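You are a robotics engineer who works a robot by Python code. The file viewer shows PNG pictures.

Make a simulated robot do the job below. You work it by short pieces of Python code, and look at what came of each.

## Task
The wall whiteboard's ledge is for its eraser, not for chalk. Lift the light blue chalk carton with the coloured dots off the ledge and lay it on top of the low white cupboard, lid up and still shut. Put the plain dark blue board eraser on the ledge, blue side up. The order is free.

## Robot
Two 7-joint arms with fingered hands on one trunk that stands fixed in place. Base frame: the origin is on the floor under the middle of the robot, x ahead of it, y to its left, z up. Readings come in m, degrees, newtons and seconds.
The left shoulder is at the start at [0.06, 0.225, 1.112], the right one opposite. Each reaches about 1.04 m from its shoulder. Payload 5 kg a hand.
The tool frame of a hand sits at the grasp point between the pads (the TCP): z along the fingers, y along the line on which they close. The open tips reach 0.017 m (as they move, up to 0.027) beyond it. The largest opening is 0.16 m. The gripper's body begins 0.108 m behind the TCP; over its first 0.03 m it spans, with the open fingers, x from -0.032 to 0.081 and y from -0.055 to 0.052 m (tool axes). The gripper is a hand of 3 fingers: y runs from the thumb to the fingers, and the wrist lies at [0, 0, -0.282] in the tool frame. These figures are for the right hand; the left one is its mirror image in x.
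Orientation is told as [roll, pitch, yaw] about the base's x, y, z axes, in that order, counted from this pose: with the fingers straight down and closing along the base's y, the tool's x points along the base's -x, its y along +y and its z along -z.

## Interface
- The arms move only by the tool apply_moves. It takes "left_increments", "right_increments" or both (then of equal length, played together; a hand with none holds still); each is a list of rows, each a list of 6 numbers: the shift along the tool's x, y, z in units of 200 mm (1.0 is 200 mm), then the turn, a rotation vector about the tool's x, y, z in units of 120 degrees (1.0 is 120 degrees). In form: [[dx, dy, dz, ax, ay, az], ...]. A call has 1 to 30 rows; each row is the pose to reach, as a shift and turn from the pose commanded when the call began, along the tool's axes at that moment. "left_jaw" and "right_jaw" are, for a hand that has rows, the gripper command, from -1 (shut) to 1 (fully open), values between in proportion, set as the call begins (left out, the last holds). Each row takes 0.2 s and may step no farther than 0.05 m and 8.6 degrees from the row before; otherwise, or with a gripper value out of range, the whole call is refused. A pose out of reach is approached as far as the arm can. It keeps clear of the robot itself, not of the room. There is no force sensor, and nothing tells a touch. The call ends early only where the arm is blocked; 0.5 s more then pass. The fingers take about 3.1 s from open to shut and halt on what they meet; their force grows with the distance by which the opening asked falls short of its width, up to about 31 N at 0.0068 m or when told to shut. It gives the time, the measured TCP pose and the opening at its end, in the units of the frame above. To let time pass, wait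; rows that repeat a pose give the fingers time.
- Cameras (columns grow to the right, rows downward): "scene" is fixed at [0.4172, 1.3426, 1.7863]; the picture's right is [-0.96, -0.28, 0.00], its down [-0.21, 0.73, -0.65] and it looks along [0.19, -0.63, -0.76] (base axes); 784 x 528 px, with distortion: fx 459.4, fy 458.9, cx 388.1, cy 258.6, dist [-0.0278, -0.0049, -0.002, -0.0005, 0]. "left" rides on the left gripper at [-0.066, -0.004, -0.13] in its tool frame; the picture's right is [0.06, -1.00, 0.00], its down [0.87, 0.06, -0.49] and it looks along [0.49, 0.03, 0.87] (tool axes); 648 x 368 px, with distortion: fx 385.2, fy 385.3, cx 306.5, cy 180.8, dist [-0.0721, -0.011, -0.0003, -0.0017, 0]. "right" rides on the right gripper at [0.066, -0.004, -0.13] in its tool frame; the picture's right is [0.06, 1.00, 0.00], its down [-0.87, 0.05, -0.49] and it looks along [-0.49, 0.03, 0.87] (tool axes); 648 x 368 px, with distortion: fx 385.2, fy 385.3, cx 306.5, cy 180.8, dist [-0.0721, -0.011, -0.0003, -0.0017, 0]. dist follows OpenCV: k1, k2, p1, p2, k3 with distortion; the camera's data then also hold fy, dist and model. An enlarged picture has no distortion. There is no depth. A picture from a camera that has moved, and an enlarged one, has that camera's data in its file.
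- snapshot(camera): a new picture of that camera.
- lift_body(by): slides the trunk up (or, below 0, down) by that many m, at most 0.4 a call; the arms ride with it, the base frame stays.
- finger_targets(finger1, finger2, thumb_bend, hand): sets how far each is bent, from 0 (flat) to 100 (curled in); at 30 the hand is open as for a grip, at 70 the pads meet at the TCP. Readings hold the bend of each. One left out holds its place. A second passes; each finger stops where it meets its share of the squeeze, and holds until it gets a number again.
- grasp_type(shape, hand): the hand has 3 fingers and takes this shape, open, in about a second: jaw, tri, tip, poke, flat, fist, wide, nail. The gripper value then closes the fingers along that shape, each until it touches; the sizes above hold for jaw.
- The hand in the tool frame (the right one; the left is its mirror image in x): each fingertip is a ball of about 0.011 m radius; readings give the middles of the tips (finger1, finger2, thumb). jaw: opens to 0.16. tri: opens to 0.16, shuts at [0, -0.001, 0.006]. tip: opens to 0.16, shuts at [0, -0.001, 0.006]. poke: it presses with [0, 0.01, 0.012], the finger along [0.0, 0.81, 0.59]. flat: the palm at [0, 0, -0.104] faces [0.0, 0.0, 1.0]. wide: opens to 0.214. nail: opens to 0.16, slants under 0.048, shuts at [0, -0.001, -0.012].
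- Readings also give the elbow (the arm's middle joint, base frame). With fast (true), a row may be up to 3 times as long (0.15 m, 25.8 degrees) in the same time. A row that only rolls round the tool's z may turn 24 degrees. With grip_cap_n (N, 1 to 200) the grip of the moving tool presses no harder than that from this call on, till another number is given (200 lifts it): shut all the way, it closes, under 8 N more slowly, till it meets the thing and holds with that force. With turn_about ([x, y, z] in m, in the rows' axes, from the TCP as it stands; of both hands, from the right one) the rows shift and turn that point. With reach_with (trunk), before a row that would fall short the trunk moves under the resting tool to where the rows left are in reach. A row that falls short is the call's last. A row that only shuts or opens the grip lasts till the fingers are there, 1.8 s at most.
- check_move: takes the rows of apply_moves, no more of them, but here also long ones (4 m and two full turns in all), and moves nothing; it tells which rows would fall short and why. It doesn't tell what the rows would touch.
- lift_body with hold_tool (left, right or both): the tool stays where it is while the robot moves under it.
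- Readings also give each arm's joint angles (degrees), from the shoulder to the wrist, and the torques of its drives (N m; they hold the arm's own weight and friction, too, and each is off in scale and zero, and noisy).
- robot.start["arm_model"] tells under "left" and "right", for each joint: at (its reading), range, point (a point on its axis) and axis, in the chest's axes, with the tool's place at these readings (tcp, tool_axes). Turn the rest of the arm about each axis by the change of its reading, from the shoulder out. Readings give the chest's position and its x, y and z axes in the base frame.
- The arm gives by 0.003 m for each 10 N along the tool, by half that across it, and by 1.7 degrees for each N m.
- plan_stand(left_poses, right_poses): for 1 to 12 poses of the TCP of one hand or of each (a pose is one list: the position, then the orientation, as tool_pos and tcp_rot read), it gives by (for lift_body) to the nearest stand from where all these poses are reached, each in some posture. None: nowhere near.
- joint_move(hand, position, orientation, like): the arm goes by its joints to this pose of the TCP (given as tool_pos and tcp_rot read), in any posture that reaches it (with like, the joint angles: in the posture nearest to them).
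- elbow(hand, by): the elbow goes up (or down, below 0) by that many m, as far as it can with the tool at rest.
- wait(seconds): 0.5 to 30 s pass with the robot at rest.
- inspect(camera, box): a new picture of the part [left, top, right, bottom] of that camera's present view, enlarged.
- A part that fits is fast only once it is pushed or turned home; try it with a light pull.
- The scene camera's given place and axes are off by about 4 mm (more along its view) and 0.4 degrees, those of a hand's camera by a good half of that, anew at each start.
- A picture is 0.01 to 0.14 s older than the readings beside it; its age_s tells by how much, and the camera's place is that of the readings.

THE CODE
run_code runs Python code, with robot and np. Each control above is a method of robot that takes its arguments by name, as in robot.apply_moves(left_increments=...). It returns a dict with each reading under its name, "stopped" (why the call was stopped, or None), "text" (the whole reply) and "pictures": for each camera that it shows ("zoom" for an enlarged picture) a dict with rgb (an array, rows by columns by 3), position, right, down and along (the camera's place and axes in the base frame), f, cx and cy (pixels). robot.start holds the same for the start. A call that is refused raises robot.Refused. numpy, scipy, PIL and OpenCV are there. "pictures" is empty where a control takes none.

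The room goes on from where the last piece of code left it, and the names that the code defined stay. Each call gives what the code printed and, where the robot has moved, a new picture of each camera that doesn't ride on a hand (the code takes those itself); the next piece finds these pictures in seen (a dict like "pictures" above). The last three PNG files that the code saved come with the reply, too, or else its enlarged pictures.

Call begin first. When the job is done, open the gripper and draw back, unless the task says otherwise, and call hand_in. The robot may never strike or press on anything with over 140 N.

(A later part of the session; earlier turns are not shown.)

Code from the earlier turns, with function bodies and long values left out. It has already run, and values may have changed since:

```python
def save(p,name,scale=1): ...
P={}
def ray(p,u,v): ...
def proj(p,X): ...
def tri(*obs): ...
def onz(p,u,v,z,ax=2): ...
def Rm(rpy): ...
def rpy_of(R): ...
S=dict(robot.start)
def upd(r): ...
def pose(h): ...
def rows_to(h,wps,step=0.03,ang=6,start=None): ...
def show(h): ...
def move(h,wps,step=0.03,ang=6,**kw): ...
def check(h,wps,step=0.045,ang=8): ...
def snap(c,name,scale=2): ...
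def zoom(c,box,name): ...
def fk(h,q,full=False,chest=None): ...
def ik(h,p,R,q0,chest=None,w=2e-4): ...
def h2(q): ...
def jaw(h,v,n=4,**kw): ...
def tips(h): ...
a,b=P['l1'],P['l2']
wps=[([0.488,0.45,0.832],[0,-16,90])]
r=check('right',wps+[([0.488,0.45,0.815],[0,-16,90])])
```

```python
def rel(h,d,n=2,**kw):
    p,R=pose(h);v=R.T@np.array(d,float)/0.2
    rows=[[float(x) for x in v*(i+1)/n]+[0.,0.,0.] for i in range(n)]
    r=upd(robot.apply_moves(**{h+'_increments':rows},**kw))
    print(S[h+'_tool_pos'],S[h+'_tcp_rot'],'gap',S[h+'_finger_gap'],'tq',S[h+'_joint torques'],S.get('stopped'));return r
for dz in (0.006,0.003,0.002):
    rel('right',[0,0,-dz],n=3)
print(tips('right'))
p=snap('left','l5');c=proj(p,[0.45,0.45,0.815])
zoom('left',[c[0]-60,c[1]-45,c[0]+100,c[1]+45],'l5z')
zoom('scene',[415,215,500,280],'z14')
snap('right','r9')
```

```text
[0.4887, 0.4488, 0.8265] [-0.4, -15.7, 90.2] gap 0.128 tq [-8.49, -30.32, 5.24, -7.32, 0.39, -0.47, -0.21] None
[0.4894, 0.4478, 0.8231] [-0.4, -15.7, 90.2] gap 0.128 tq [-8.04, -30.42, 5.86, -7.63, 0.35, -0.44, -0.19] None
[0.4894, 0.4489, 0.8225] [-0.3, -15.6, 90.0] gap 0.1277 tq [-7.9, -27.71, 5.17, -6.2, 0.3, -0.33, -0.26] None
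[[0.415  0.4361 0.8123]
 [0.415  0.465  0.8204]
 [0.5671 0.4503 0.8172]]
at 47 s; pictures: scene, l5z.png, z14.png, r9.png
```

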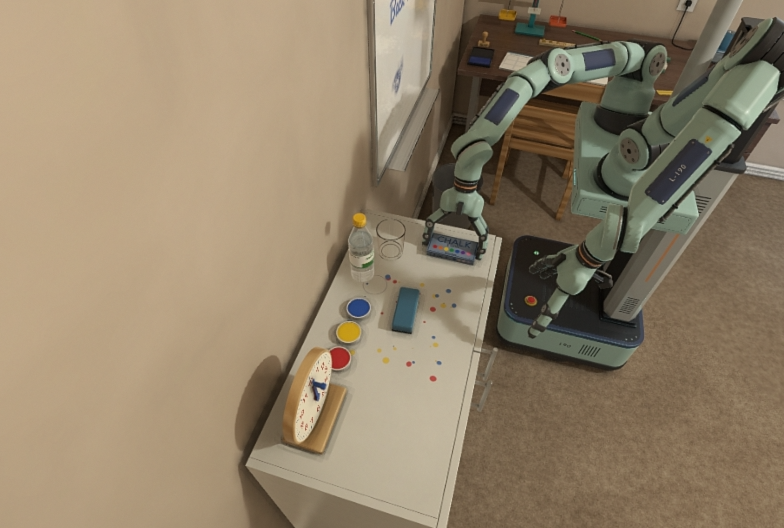

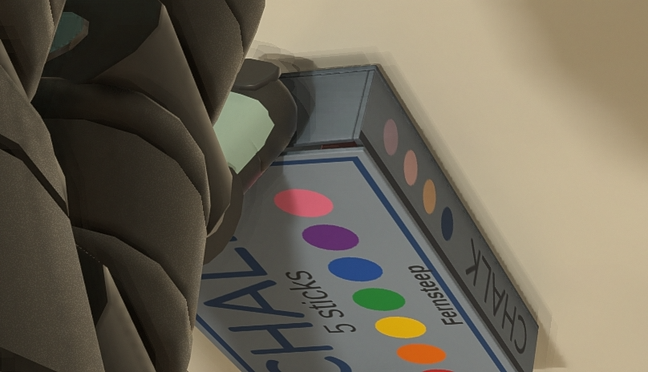

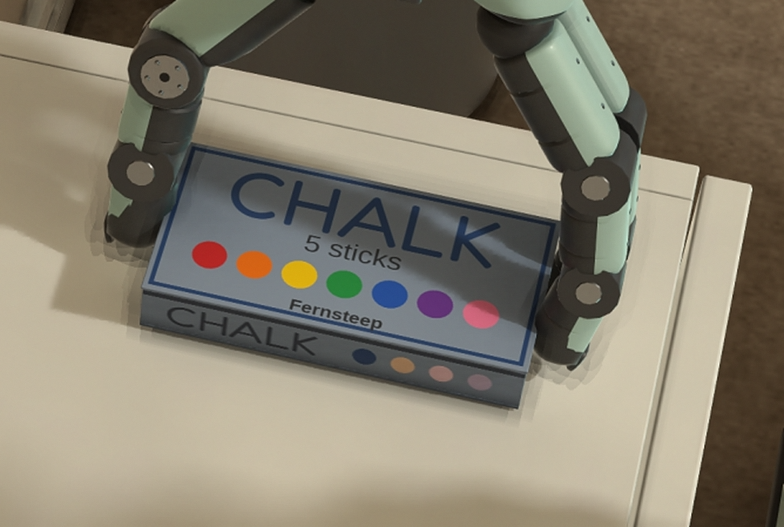

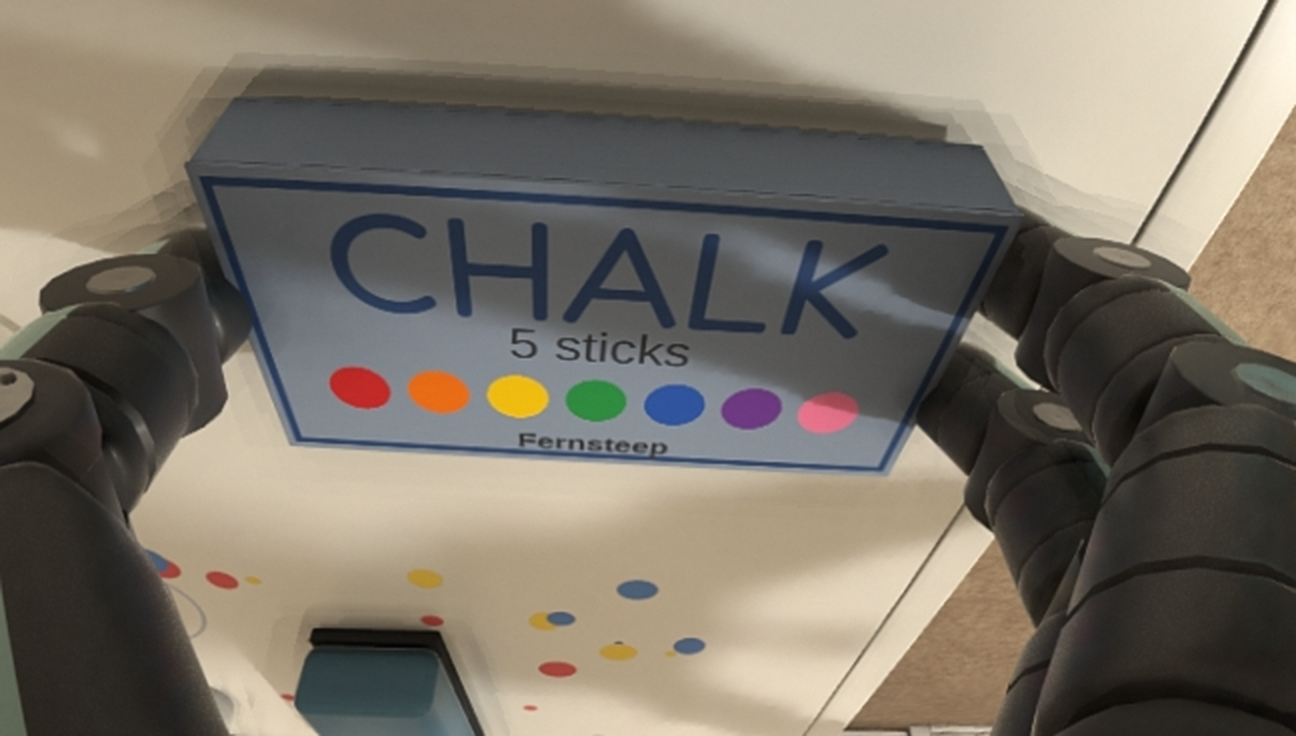

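```python
jaw('right',0.72,n=5)
jaw('right',0.95,n=4)
p=snap('left','l6');c=proj(p,[0.45,0.45,0.815])
rel('right',[0,0,0.045],n=6)
zoom('left',[c[0]-60,c[1]-45,c[0]+100,c[1]+45],'l6z')
zoom('scene',[415,215,500,280],'z15')
snap('right','r10')
```

```text
right gap 0.1376 [[0.0142, 0.0798, 0.0055], [-0.0158, 0.0776, 0.0058], [0.0005, -0.0827, 0.0041]] [36.0, 36.0, 35.0] None
right gap 0.1555 [[0.015, 0.0892, 0.006], [-0.0151, 0.0895, 0.0064], [0.0001, -0.0912, 0.0042]] [31.0, 31.0, 31.0] None
[0.4895, 0.4489, 0.8658] [-0.5, -15.8, 90.2] gap 0.1555 tq [-7.83, -29.58, 5.12, -8.26, 0.33, -0.4, -0.19] None
at 53 s; pictures: scene, l6z.png, z15.png, r10.png
```

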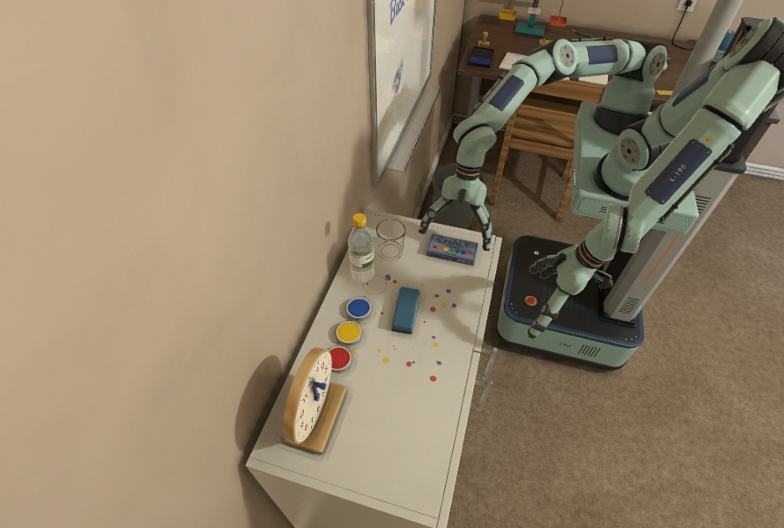

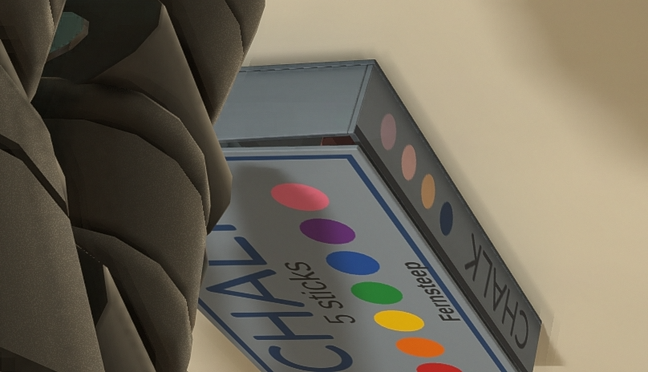

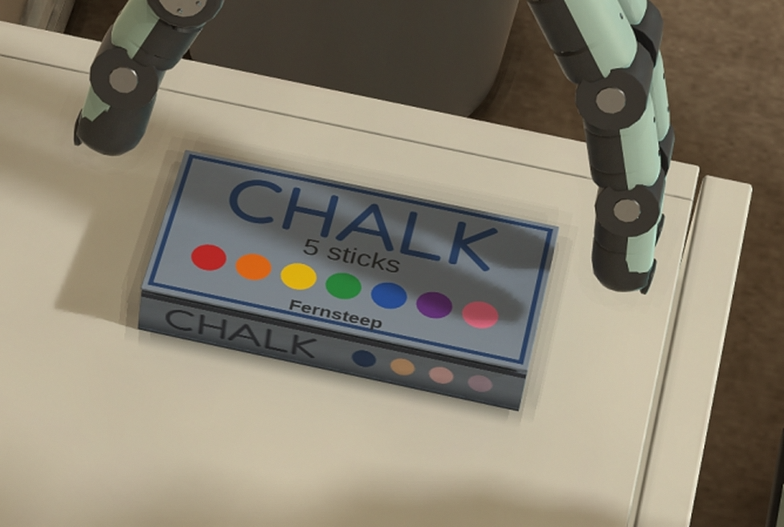

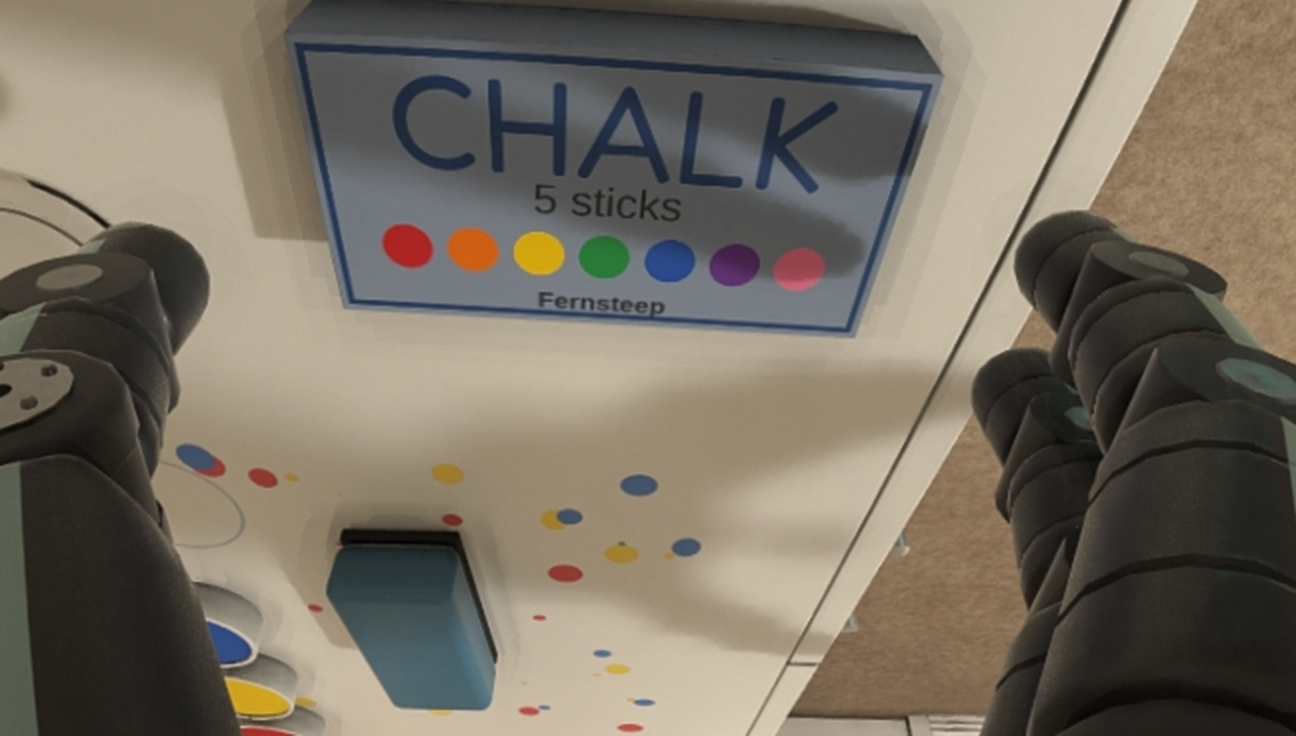

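```python
a,b,c=P['z15'],P['r10'],P['l6z']
for k,u,v in [('hingeR',(186,151),(286,35)),('hingeL',(558,227),(943,74)),('freeR',(141,289),(344,308)),('freeL',(527,370),(856,337)),('green',(343,286),(604,257))]:
    print(k,tri((a,*u),(b,*h2(v))))
print(tri((c,357,146),(b,*h2((856,337)))),tri((c,376,293),(b,*h2((604,257)))))
wps=[([0.485,0.478,0.875],[0,-22,90])]
r=check('right',wps+[([0.485,0.478,0.835],[0,-22,90])])
if 'every row' in r['text']:
    move('right',wps,step=0.01,ang=2)
    jaw('right',-0.85,n=16,grip_cap_n=9)
    print(tips('right'))
    zoom('scene',[415,215,500,280],'z16')
```

```text
hingeR (array([0.5586, 0.4156, 0.8227]), [0.0008, 0.0008])
hingeL (array([0.4247, 0.4143, 0.8211]), [0.0013, 0.0013])
freeR (array([0.5586, 0.4866, 0.8244]), [0.001, 0.001])
freeL (array([0.4239, 0.4859, 0.8241]), [0.0011, 0.0011])
green (array([0.4918, 0.4653, 0.8239]), [0.0012, 0.0012])
(array([0.4243, 0.4868, 0.8228]), [0.0003, 0.0003]) (array([0.4928, 0.4658, 0.8228]), [0.0004, 0.0004])
every row is in reach
right fingertips at the last pose, as now bent (base frame): [[0.396, 0.466, 0.824], [0.396, 0.494, 0.836], [0.576, 0.48, 0.831]]
right t 54.1 pos [0.485, 0.4781, 0.8753] rot [0.2, -21.9, 89.8] gap 0.1555 q [-43.3, 87.7, 30.4, 41.2, -53.5, 65.4, -131.8] elbow [0.3403, 0.054, 1.1951] stopped None
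right gap 0.0122 [[0.0143, 0.0172, 0.0061], [-0.0152, 0.0158, 0.0061], [0.0002, -0.018, 0.0053]] [67.0, 67.0, 67.0] None
[[0.4678 0.4671 0.8642]
 [0.4692 0.4944 0.8752]
 [0.503  0.4799 0.87  ]]
at 60 s; pictures: scene, z16.png
```

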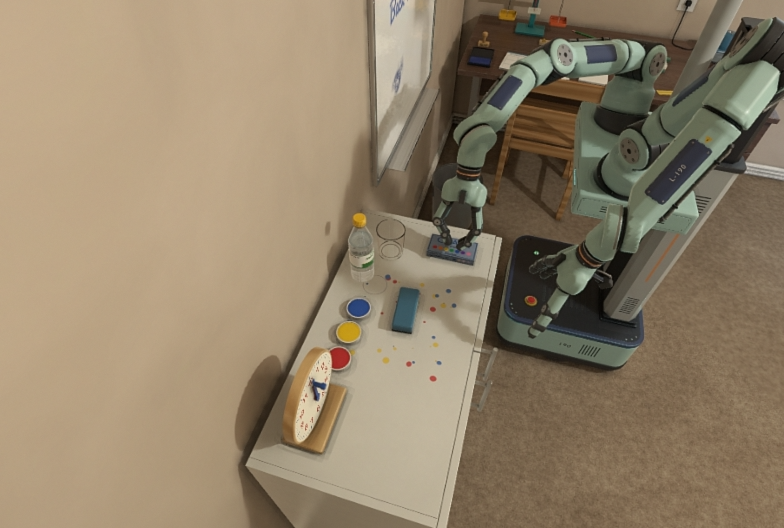

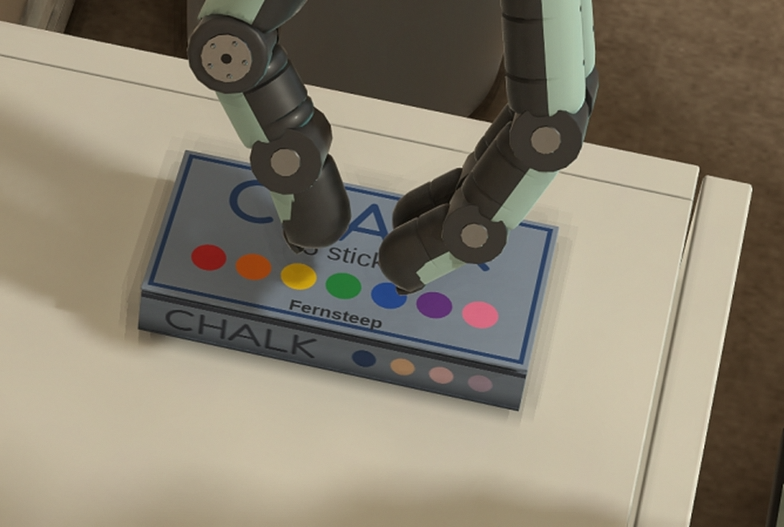

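```python
rel('right',[0.003,0,-0.023],n=5)
rel('right',[0,0,-0.002],n=2)
base=S['right_joint torques'][1]
for i in range(6):
    rel('right',[0,0,-0.0015],n=2)
    if S['right_joint torques'][1]-base>1.3: break
print(tips('right'))
p=snap('left','l7');c=proj(p,[0.45,0.45,0.815])
zoom('left',[c[0]-60,c[1]-45,c[0]+100,c[1]+45],'l7z')
zoom('scene',[415,215,500,280],'z17')
```

```text
[0.4891, 0.4769, 0.8518] [0.4, -22.1, 89.9] gap 0.0122 tq [-7.85, -30.66, 6.18, -7.11, 0.39, -0.68, -0.14] None
[0.4881, 0.4773, 0.8496] [0.3, -22.1, 90.0] gap 0.0122 tq [-8.52, -30.28, 5.83, -7.38, 0.39, -0.72, -0.1] None
[0.4883, 0.4777, 0.8493] [0.3, -22.1, 90.0] gap 0.0122 tq [-8.54, -30.06, 5.82, -7.53, 0.37, -0.52, -0.2] None
[0.4885, 0.4781, 0.8467] [0.3, -22.1, 90.0] gap 0.0122 tq [-7.81, -30.26, 5.65, -7.5, 0.37, -0.73, -0.2] None
[0.4887, 0.4773, 0.8465] [0.3, -22.1, 90.0] gap 0.0123 tq [-6.86, -29.69, 5.04, -6.62, 0.22, -0.56, -0.18] None
[0.4885, 0.4772, 0.8464] [0.4, -22.1, 89.9] gap 0.0115 tq [-7.16, -26.56, 5.01, -6.16, 0.1, -0.65, -0.21] None
[[0.472  0.4656 0.8357]
 [0.4727 0.4936 0.8466]
 [0.5065 0.479  0.8413]]
at 65 s; pictures: scene, l7.png, l7z.png, z17.png
```

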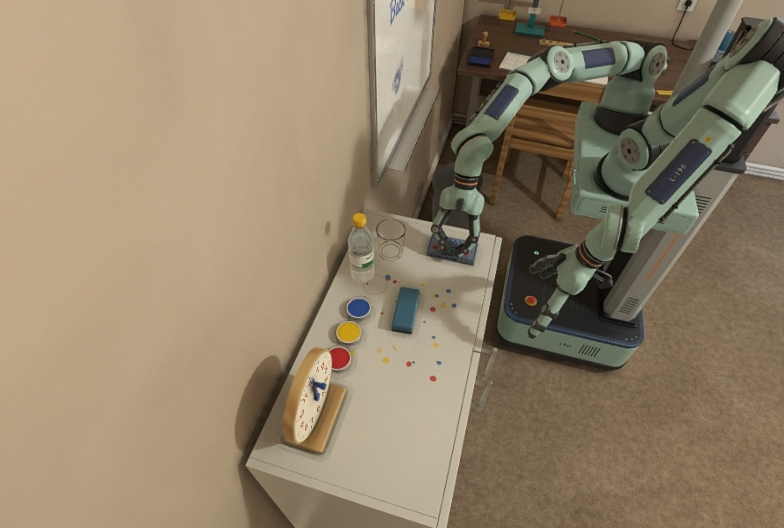

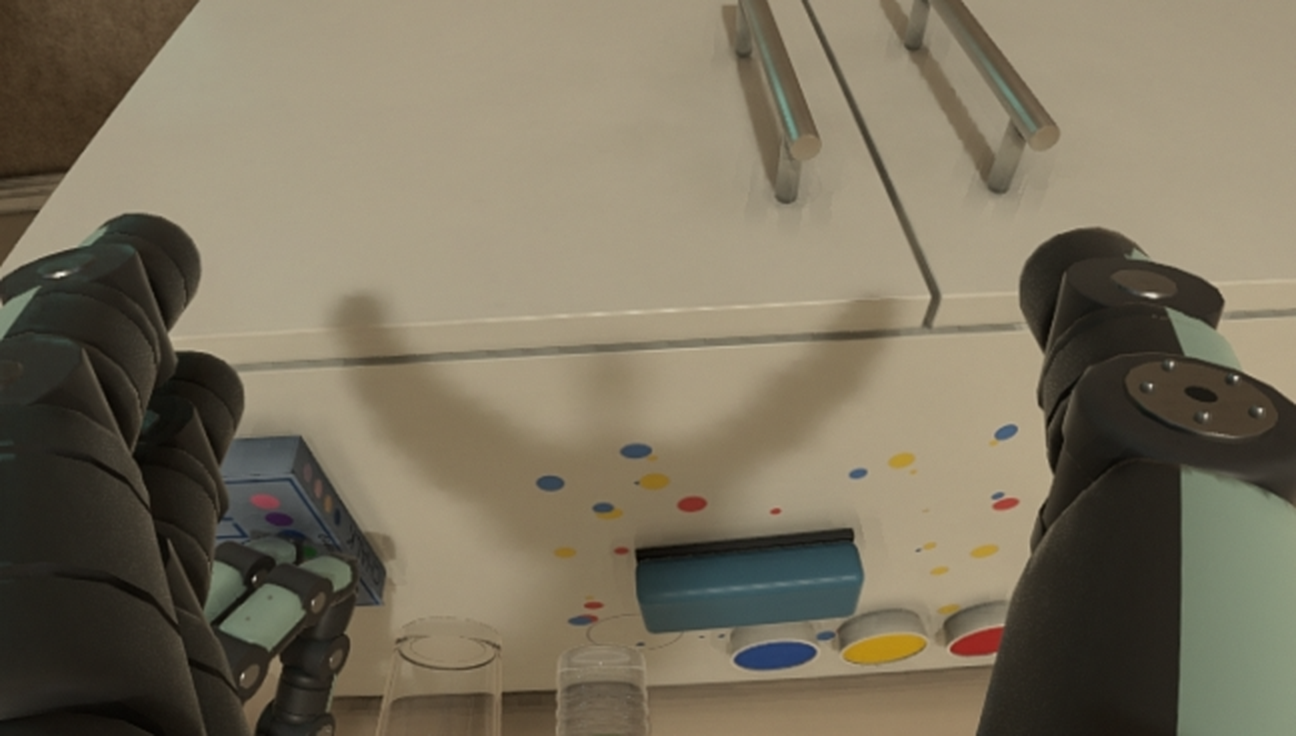

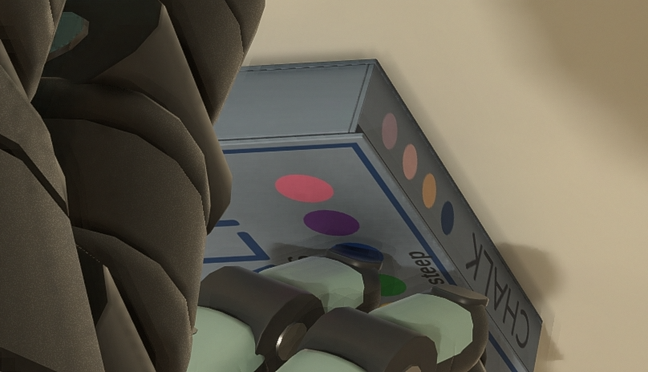

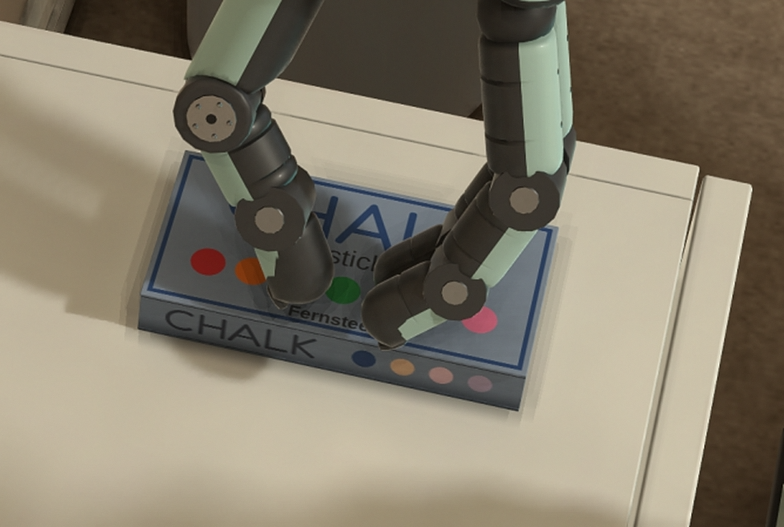

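```python
rel('right',[0,-0.005,0.05],n=6)
p=snap('left','l8');c=proj(p,[0.45,0.45,0.815])
wps=[([0.50,0.30,0.95],[0,-20,60]),([0.55,0.05,0.96],[0,-20,45])]
r=check('right',wps)
if 'every row' in r['text']:
    move('right',wps,step=0.025,right_jaw=1.0)
zoom('left',[c[0]-60,c[1]-45,c[0]+100,c[1]+45],'l8z')
zoom('scene',[415,215,500,280],'z18')
import os;os.remove('l8.png')
```

```text
[0.4881, 0.4724, 0.8954] [0.3, -22.1, 89.9] gap 0.0113 tq [-8.78, -29.81, 5.96, -7.68, 0.43, -0.58, -0.25] None
every row is in reach
right fingertips at the last pose, as now bent (base frame): [[0.53, 0.054, 0.948], [0.551, 0.073, 0.959], [0.564, 0.039, 0.955]]
right t 70.8 pos [0.5517, 0.05, 0.9602] rot [-0.1, -20.2, 45.3] gap 0.159 q [-15.2, 35.2, 17.2, 113.1, -54.2, 35.5, -79.3] elbow [0.311, -0.2543, 1.4293] stopped None
at 71 s; pictures: scene, l8z.png, z18.png
```

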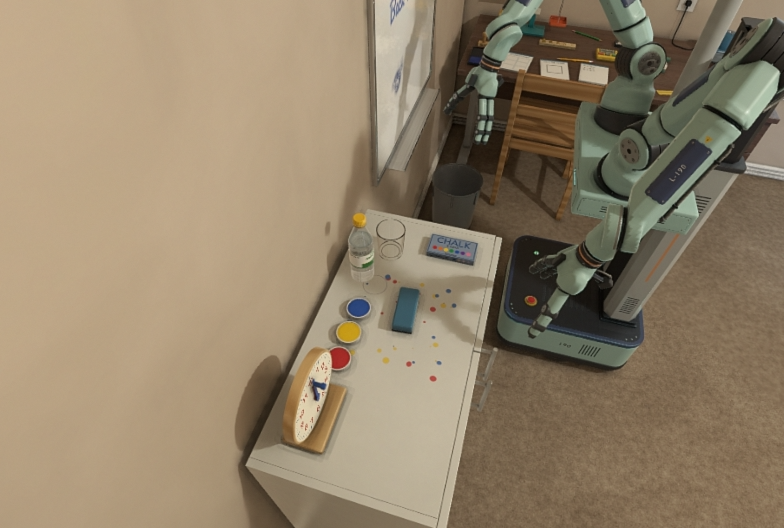

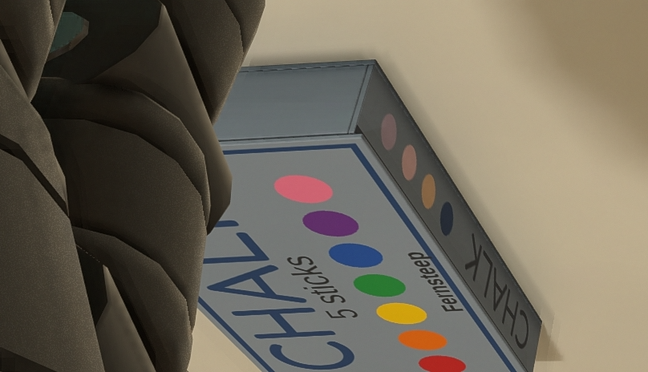

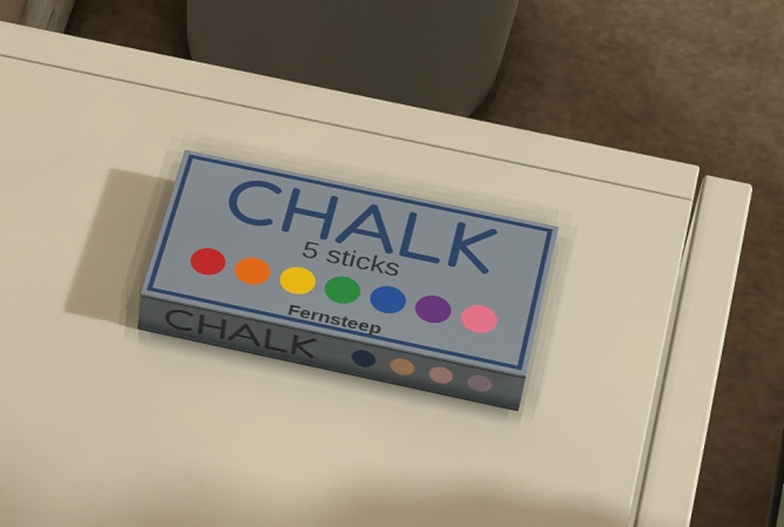

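```python
wps=[([0.61,-0.30,0.88],[0,-28,60])]
r=check('right',wps)
if 'every row' in r['text']:
    move('right',wps,step=0.025)
    snap('right','r11')
wps=[([0.34,0.66,0.95],[0,15,-178]),([0.555,0.692,0.92],[0,12,-175.3])]
r=check('left',wps+[([0.563,0.692,0.825],[0,12,-175.3])])
if 'every row' in r['text']:
    move('left',wps,step=0.02)
    snap('left','l9')
```

```text
every row is in reach
right fingertips at the last pose, as now bent (base frame): [[0.523, -0.263, 0.868], [0.537, -0.24, 0.882], [0.688, -0.344, 0.876]]
right t 74.3 pos [0.6075, -0.3011, 0.8784] rot [0.3, -27.7, 59.5] gap 0.159 q [50.4, 39.6, 42.2, 105.7, -41.6, 40.2, -155.7] elbow [0.2555, -0.508, 1.3165] stopped None
every row is in reach
left fingertips at the last pose, as now bent (base frame): [[0.559, 0.599, 0.815], [0.588, 0.601, 0.822], [0.559, 0.782, 0.82]]
left t 78.0 pos [0.5578, 0.6897, 0.9191] rot [0.0, 12.0, -175.6] gap 0.1598 q [63.3, 36.7, 34.4, 76.3, -52.6, 62.3, -126.0] elbow [0.1999, 0.5414, 1.319] stopped None
at 78 s; pictures: scene, r11.png, l9.png
```

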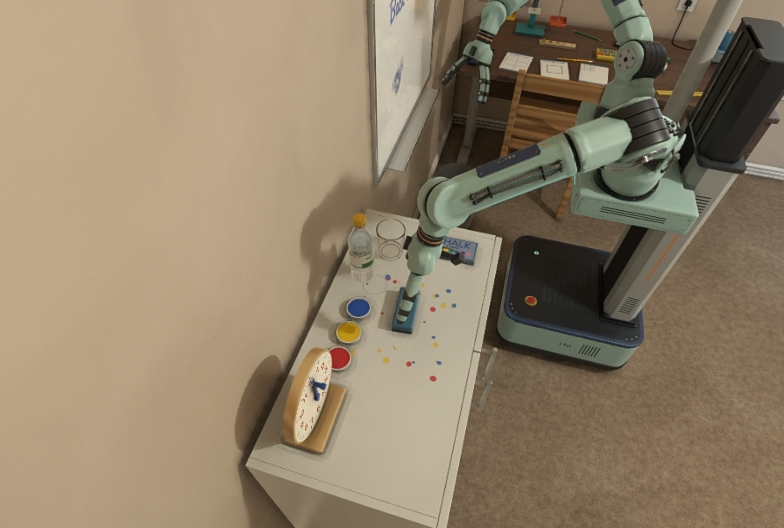

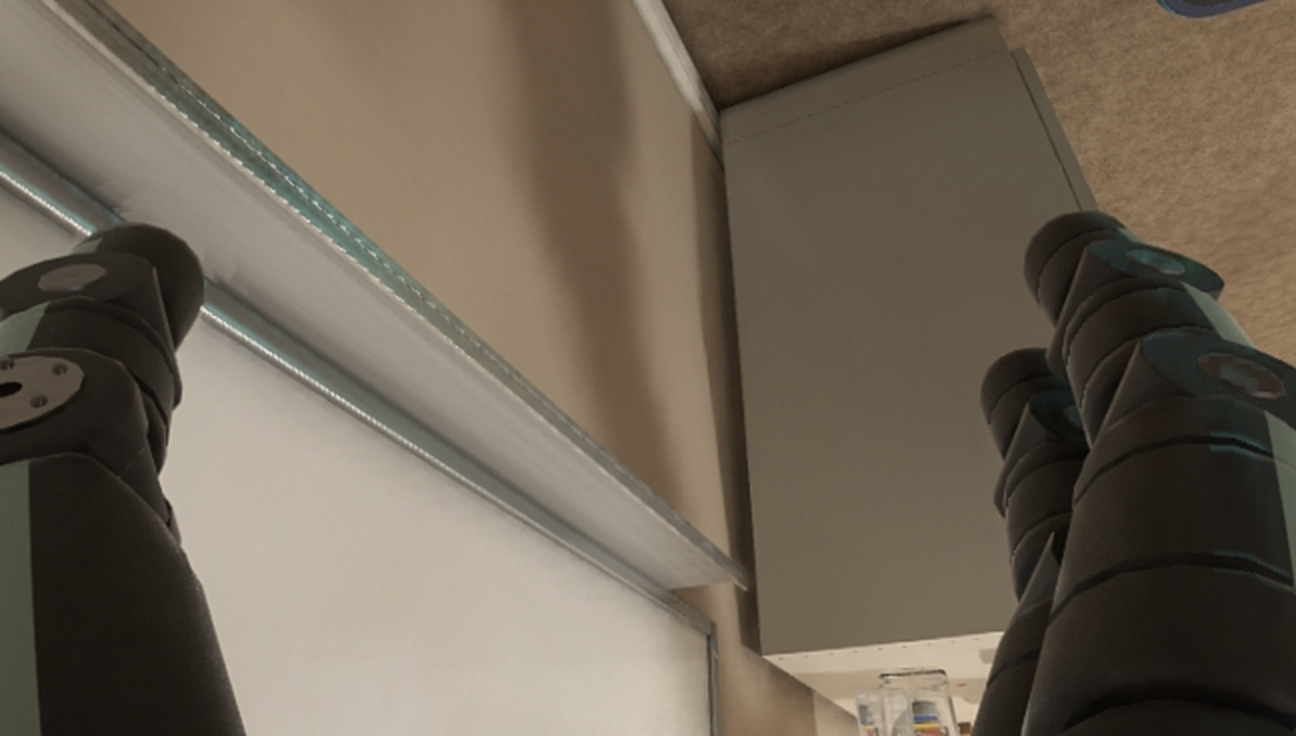

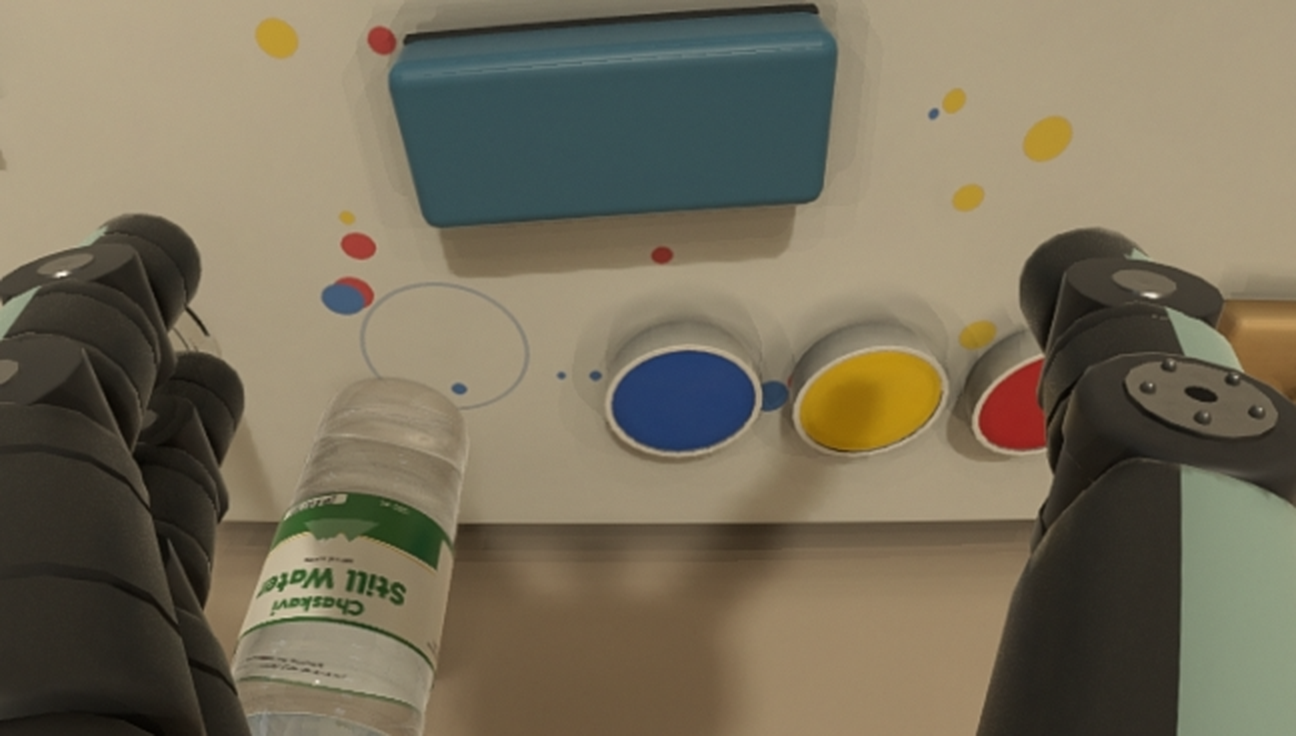

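```python
p=P['l9']
A=onz(p,*h2((405,35)),0.80);B=onz(p,*h2((817,4)),0.80);print(A,B,np.degrees(np.arctan2(*(A-B)[[0,1]]*[1,-1])))
print(onz(P['l2'],*h2((636,548)),0.8),onz(P['l2'],*h2((852,527)),0.8))
print(onz(P['r10'],*h2((342,530)),0.8),onz(P['r10'],*h2((459,532)),0.8))
for z in (0.828,0.832):print('top',[onz(p,*h2(q),z) for q in [(388,78),(838,43),(822,202),(428,229)]])
print('height',onz(P['l2'],*h2((750,624)),0.585,0),onz(P['r10'],*h2((440,709)),0.75,1))
wps=[([0.563,0.692,0.825],[0,12,-175.3]),([0.555,0.692,0.93],[0,12,-175.3]),([0.50,0.55,0.96],[0,12,-178]),([0.52,0.25,0.96],[0,12,-180]),([0.66,0.02,0.92],[0,12,-180]),([0.75,0.0,0.87],[0,12,-180]),([0.75,0.0,0.815],[0,12,-180])]
r=check('left',wps)
```

```text
[0.5442 0.6294 0.8   ] [0.5336 0.7503 0.8   ] 5.010638525877641
[0.5431 0.6299 0.8   ] [0.5328 0.7483 0.8   ]
[0.5952 0.6345 0.8   ] [0.5455 0.6302 0.8   ]
top [array([0.5464, 0.6301, 0.828 ]), array([0.5354, 0.7501, 0.828 ]), array([0.5832, 0.7547, 0.828 ]), array([0.5939, 0.6344, 0.828 ])]
top [array([0.5448, 0.6312, 0.832 ]), array([0.534 , 0.7489, 0.832 ]), array([0.581 , 0.7533, 0.832 ]), array([0.5915, 0.6355, 0.832 ])]
height [0.585  0.6927 0.8302] [0.5607 0.75   0.8297]
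every row is in reach
left fingertips at the last pose, as now bent (base frame): [[0.738, -0.089, 0.804], [0.767, -0.089, 0.811], [0.752, 0.094, 0.809]]
at 78 s; pictures: scene
```

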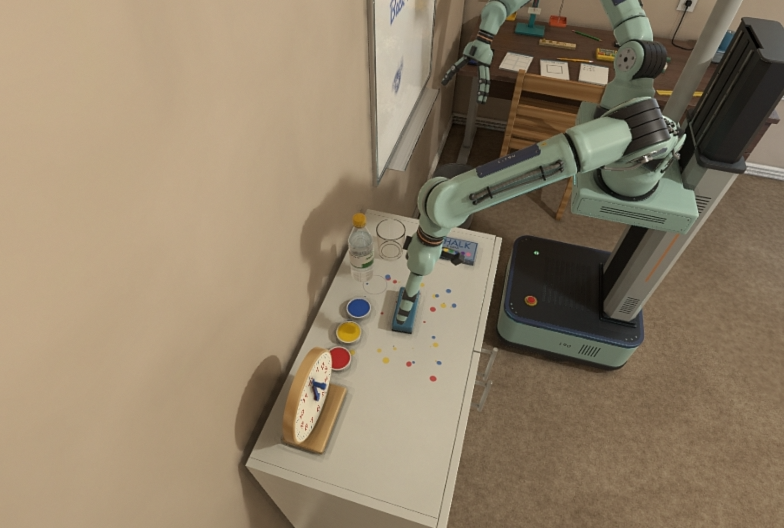

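```python
move('left',[([0.562,0.6925,0.86],[0,13,-175])],step=0.012)
move('left',[([0.562,0.6925,0.8255],[0,13,-175])],step=0.006)
print(tips('left'))
snap('left','l10');zoom('scene',[365,265,450,350],'z19')
```

```text
left t 79.5 pos [0.5623, 0.6919, 0.8617] rot [0.1, 12.8, -175.3] gap 0.1598 q [64.1, 41.6, 34.0, 77.1, -54.6, 55.7, -121.7] elbow [0.2052, 0.5589, 1.2843] stopped None
left t 81.3 pos [0.5597, 0.6942, 0.8244] rot [-0.1, 13.3, -174.7] gap 0.1598 q [64.3, 44.2, 32.7, 78.1, -55.0, 51.0, -118.9] elbow [0.2099, 0.5634, 1.2724] stopped None
[[0.5543 0.6029 0.8151]
 [0.5836 0.6046 0.8216]
 [0.5522 0.7859 0.8188]]
at 81 s; pictures: scene, l10.png, z19.png
```

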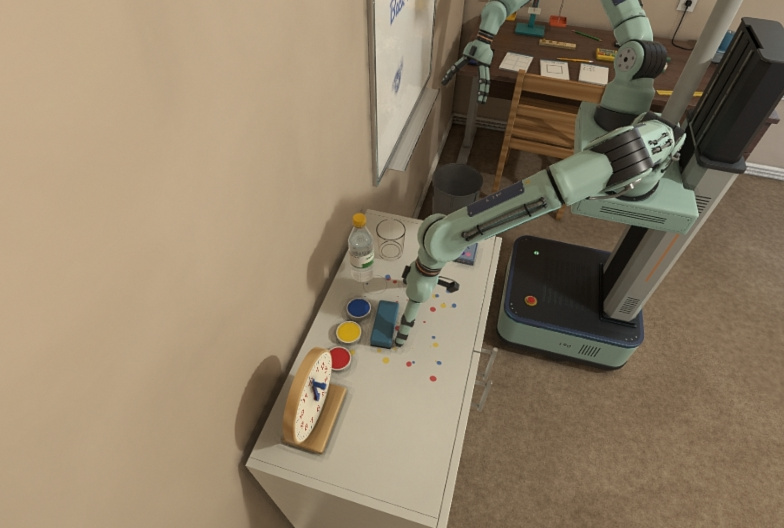

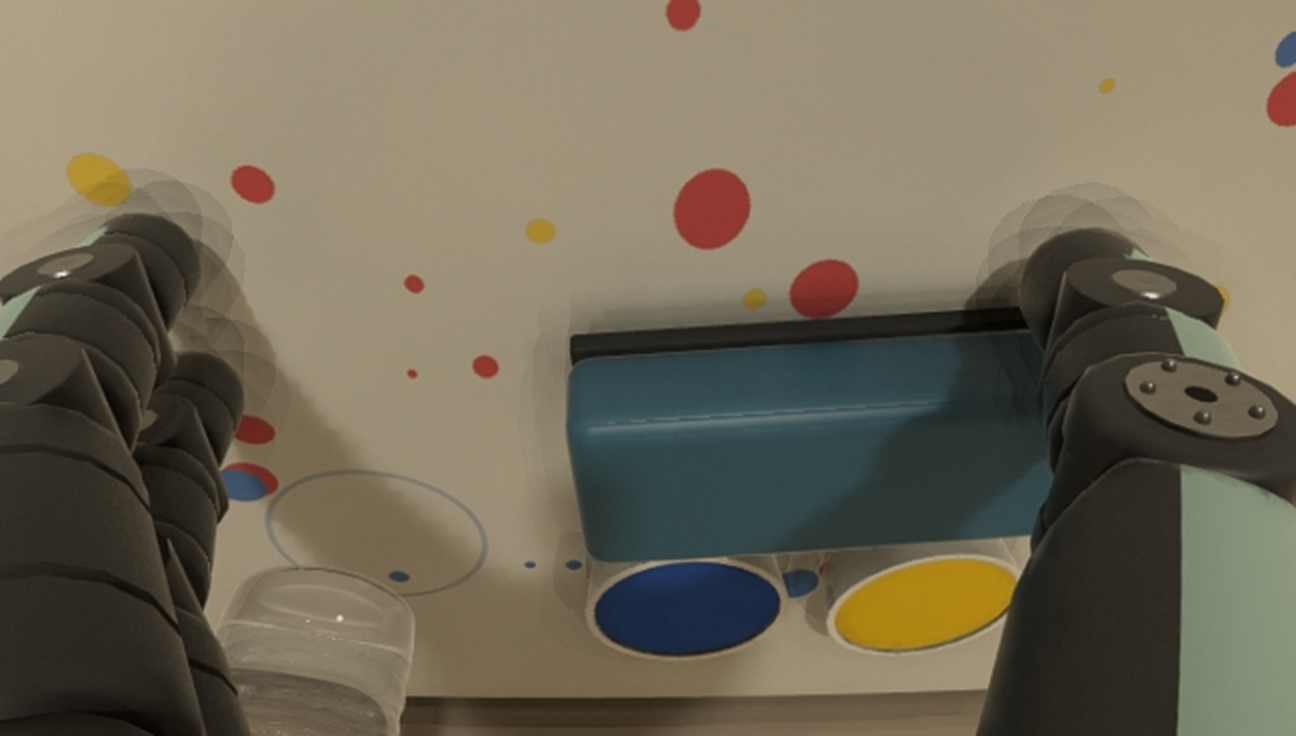

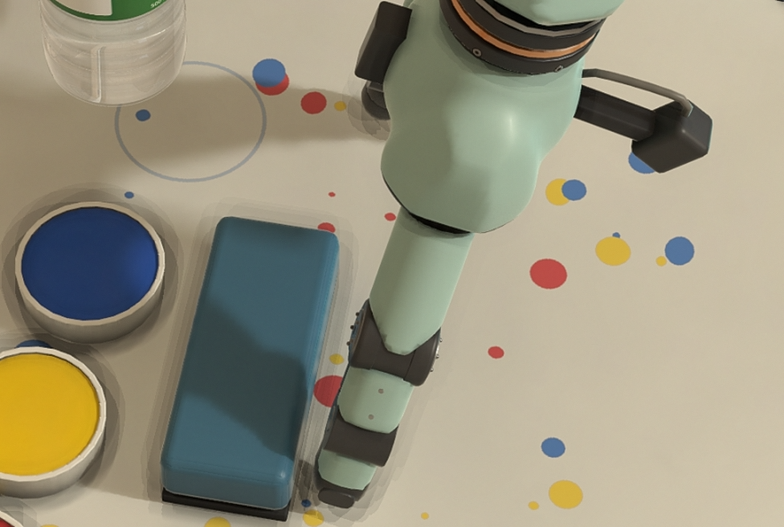

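```python
rel('left',[-0.01,0,0.095],n=9)
snap('left','l11');zoom('scene',[325,265,450,375],'z20')
a=P['z19'];print(onz(a,162,501,0.8025),onz(a,287,521,0.8025))
print(onz(P['l10'],*h2((571,336)),0.80),onz(P['l10'],*h2((1020,307)),0.80))
```

```text
[0.551, 0.6937, 0.9177] [-0.1, 13.3, -174.7] gap 0.1598 tq [-3.15, -22.52, 9.56, -5.55, -0.02, -0.21, 0.06] None
[0.62   0.8098 0.8025] [0.5704 0.8043 0.8025]
[0.5839 0.6867 0.8   ] [0.5728 0.7913 0.8   ]
at 84 s; pictures: scene, l11.png, z20.png
```

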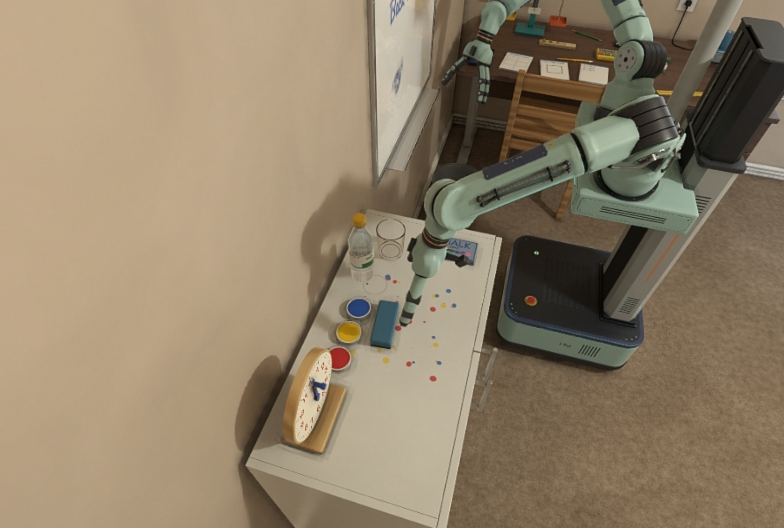

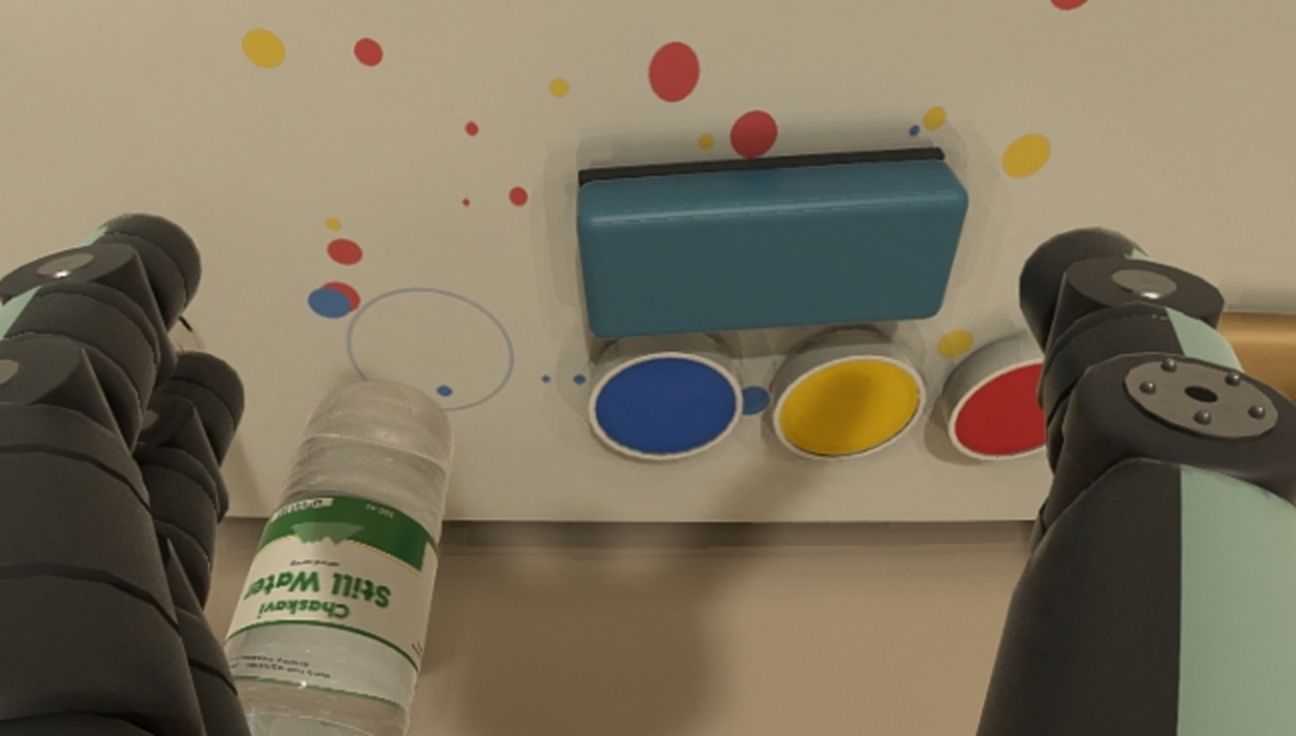

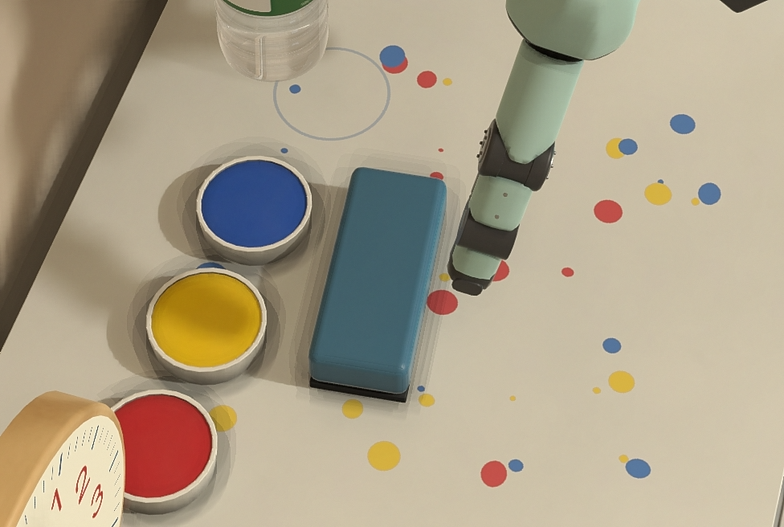

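```python
p=P['l11']
A=onz(p,*h2((579,171)),0.80);B=onz(p,*h2((941,148)),0.80);yaw=np.degrees(np.arctan2((A-B)[0],(B-A)[1]));print(A,B,yaw)
T=np.array([onz(p,*h2(q),0.828) for q in [(577,215),(969,196),(940,317),(592,338)]]);print(T,T.mean(0))
C=(A+B)/2+0.025*np.array([np.cos(np.radians(yaw)),np.sin(np.radians(yaw)),0]);print(C)
o=[0,13,-180+5.5]
wps=[([C[0]-0.002,C[1],0.91],o),([C[0]-0.002,C[1],0.865],o)]
r=check('left',wps+[([C[0]-0.002,C[1],0.825],o)])
if 'every row' in r['text']:
    move('left',wps,step=0.012)
    print(tips('left'))
    snap('left','l12');zoom('scene',[325,265,450,375],'z21')
```

```text
[0.5843 0.6858 0.8   ] [0.5717 0.806  0.8   ] 5.984191849252515
[[0.5839 0.6857 0.828 ]
 [0.5734 0.8058 0.828 ]
 [0.6213 0.8118 0.828 ]
 [0.6334 0.691  0.828 ]] [0.603    0.748575 0.828   ]
[0.60286377 0.74850635 0.8       ]
every row is in reach
left fingertips at the last pose, as now bent (base frame): [[0.596, 0.657, 0.817], [0.626, 0.66, 0.824], [0.593, 0.841, 0.822]]
left t 86.2 pos [0.6008, 0.7484, 0.8675] rot [-0.2, 12.7, -174.5] gap 0.1598 q [59.0, 50.5, 32.6, 55.2, -56.4, 68.4, -133.2] elbow [0.2462, 0.5583, 1.235] stopped None
[[0.5956 0.6571 0.8582]
 [0.625  0.6589 0.8644]
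 [0.5929 0.8401 0.8621]]
at 86 s; pictures: scene, l12.png, z21.png
```

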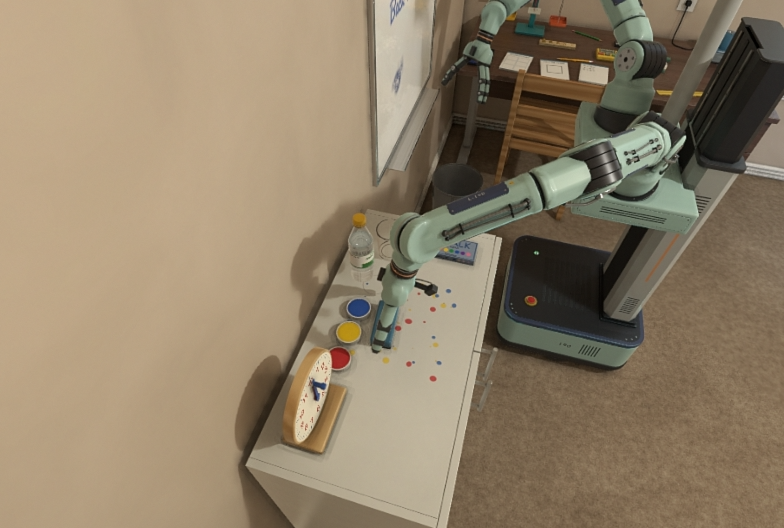

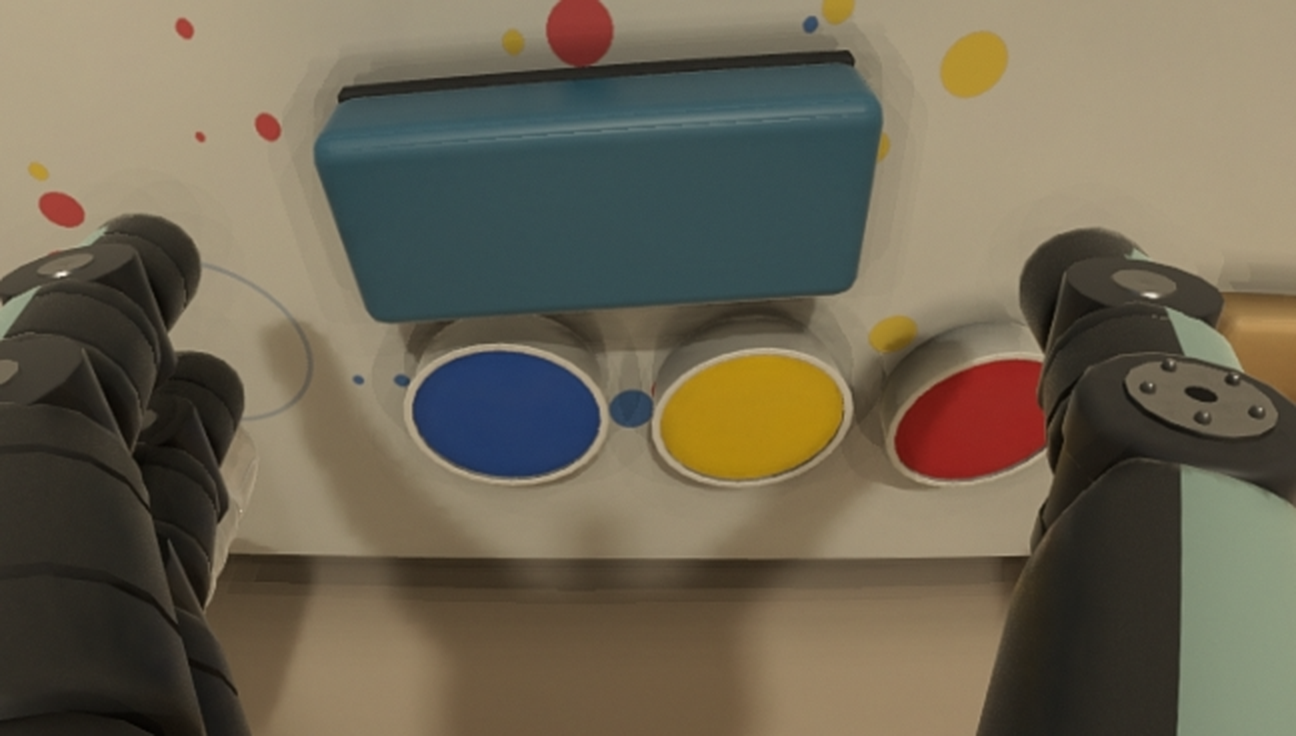

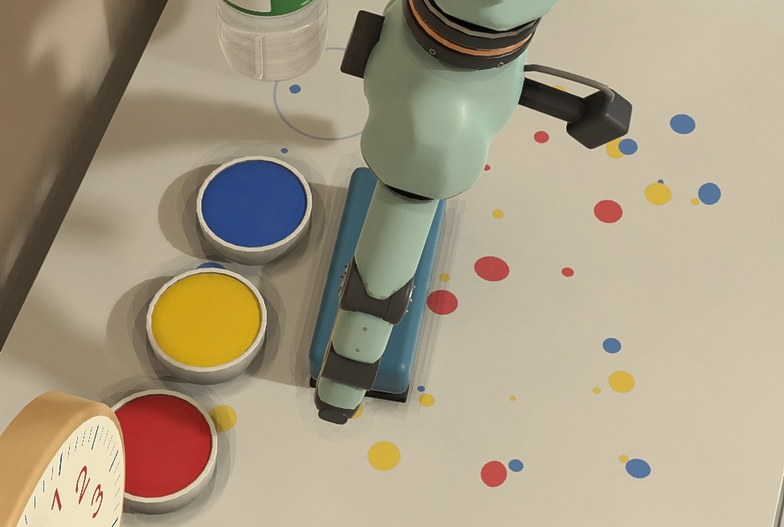

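```python
rel('left',[0.0005,0,-0.041],n=7)
print(tips('left'))
snap('left','l13');zoom('scene',[325,265,450,375],'z22')
```

```text
[0.5992, 0.7494, 0.8246] [-0.2, 12.7, -174.5] gap 0.1598 tq [-4.31, -24.75, 8.66, -5.53, -0.02, -0.05, -0.03] None
[[0.594  0.6581 0.8153]
 [0.6234 0.6599 0.8215]
 [0.5913 0.8411 0.8192]]
at 88 s; pictures: scene, l13.png, z22.png
```

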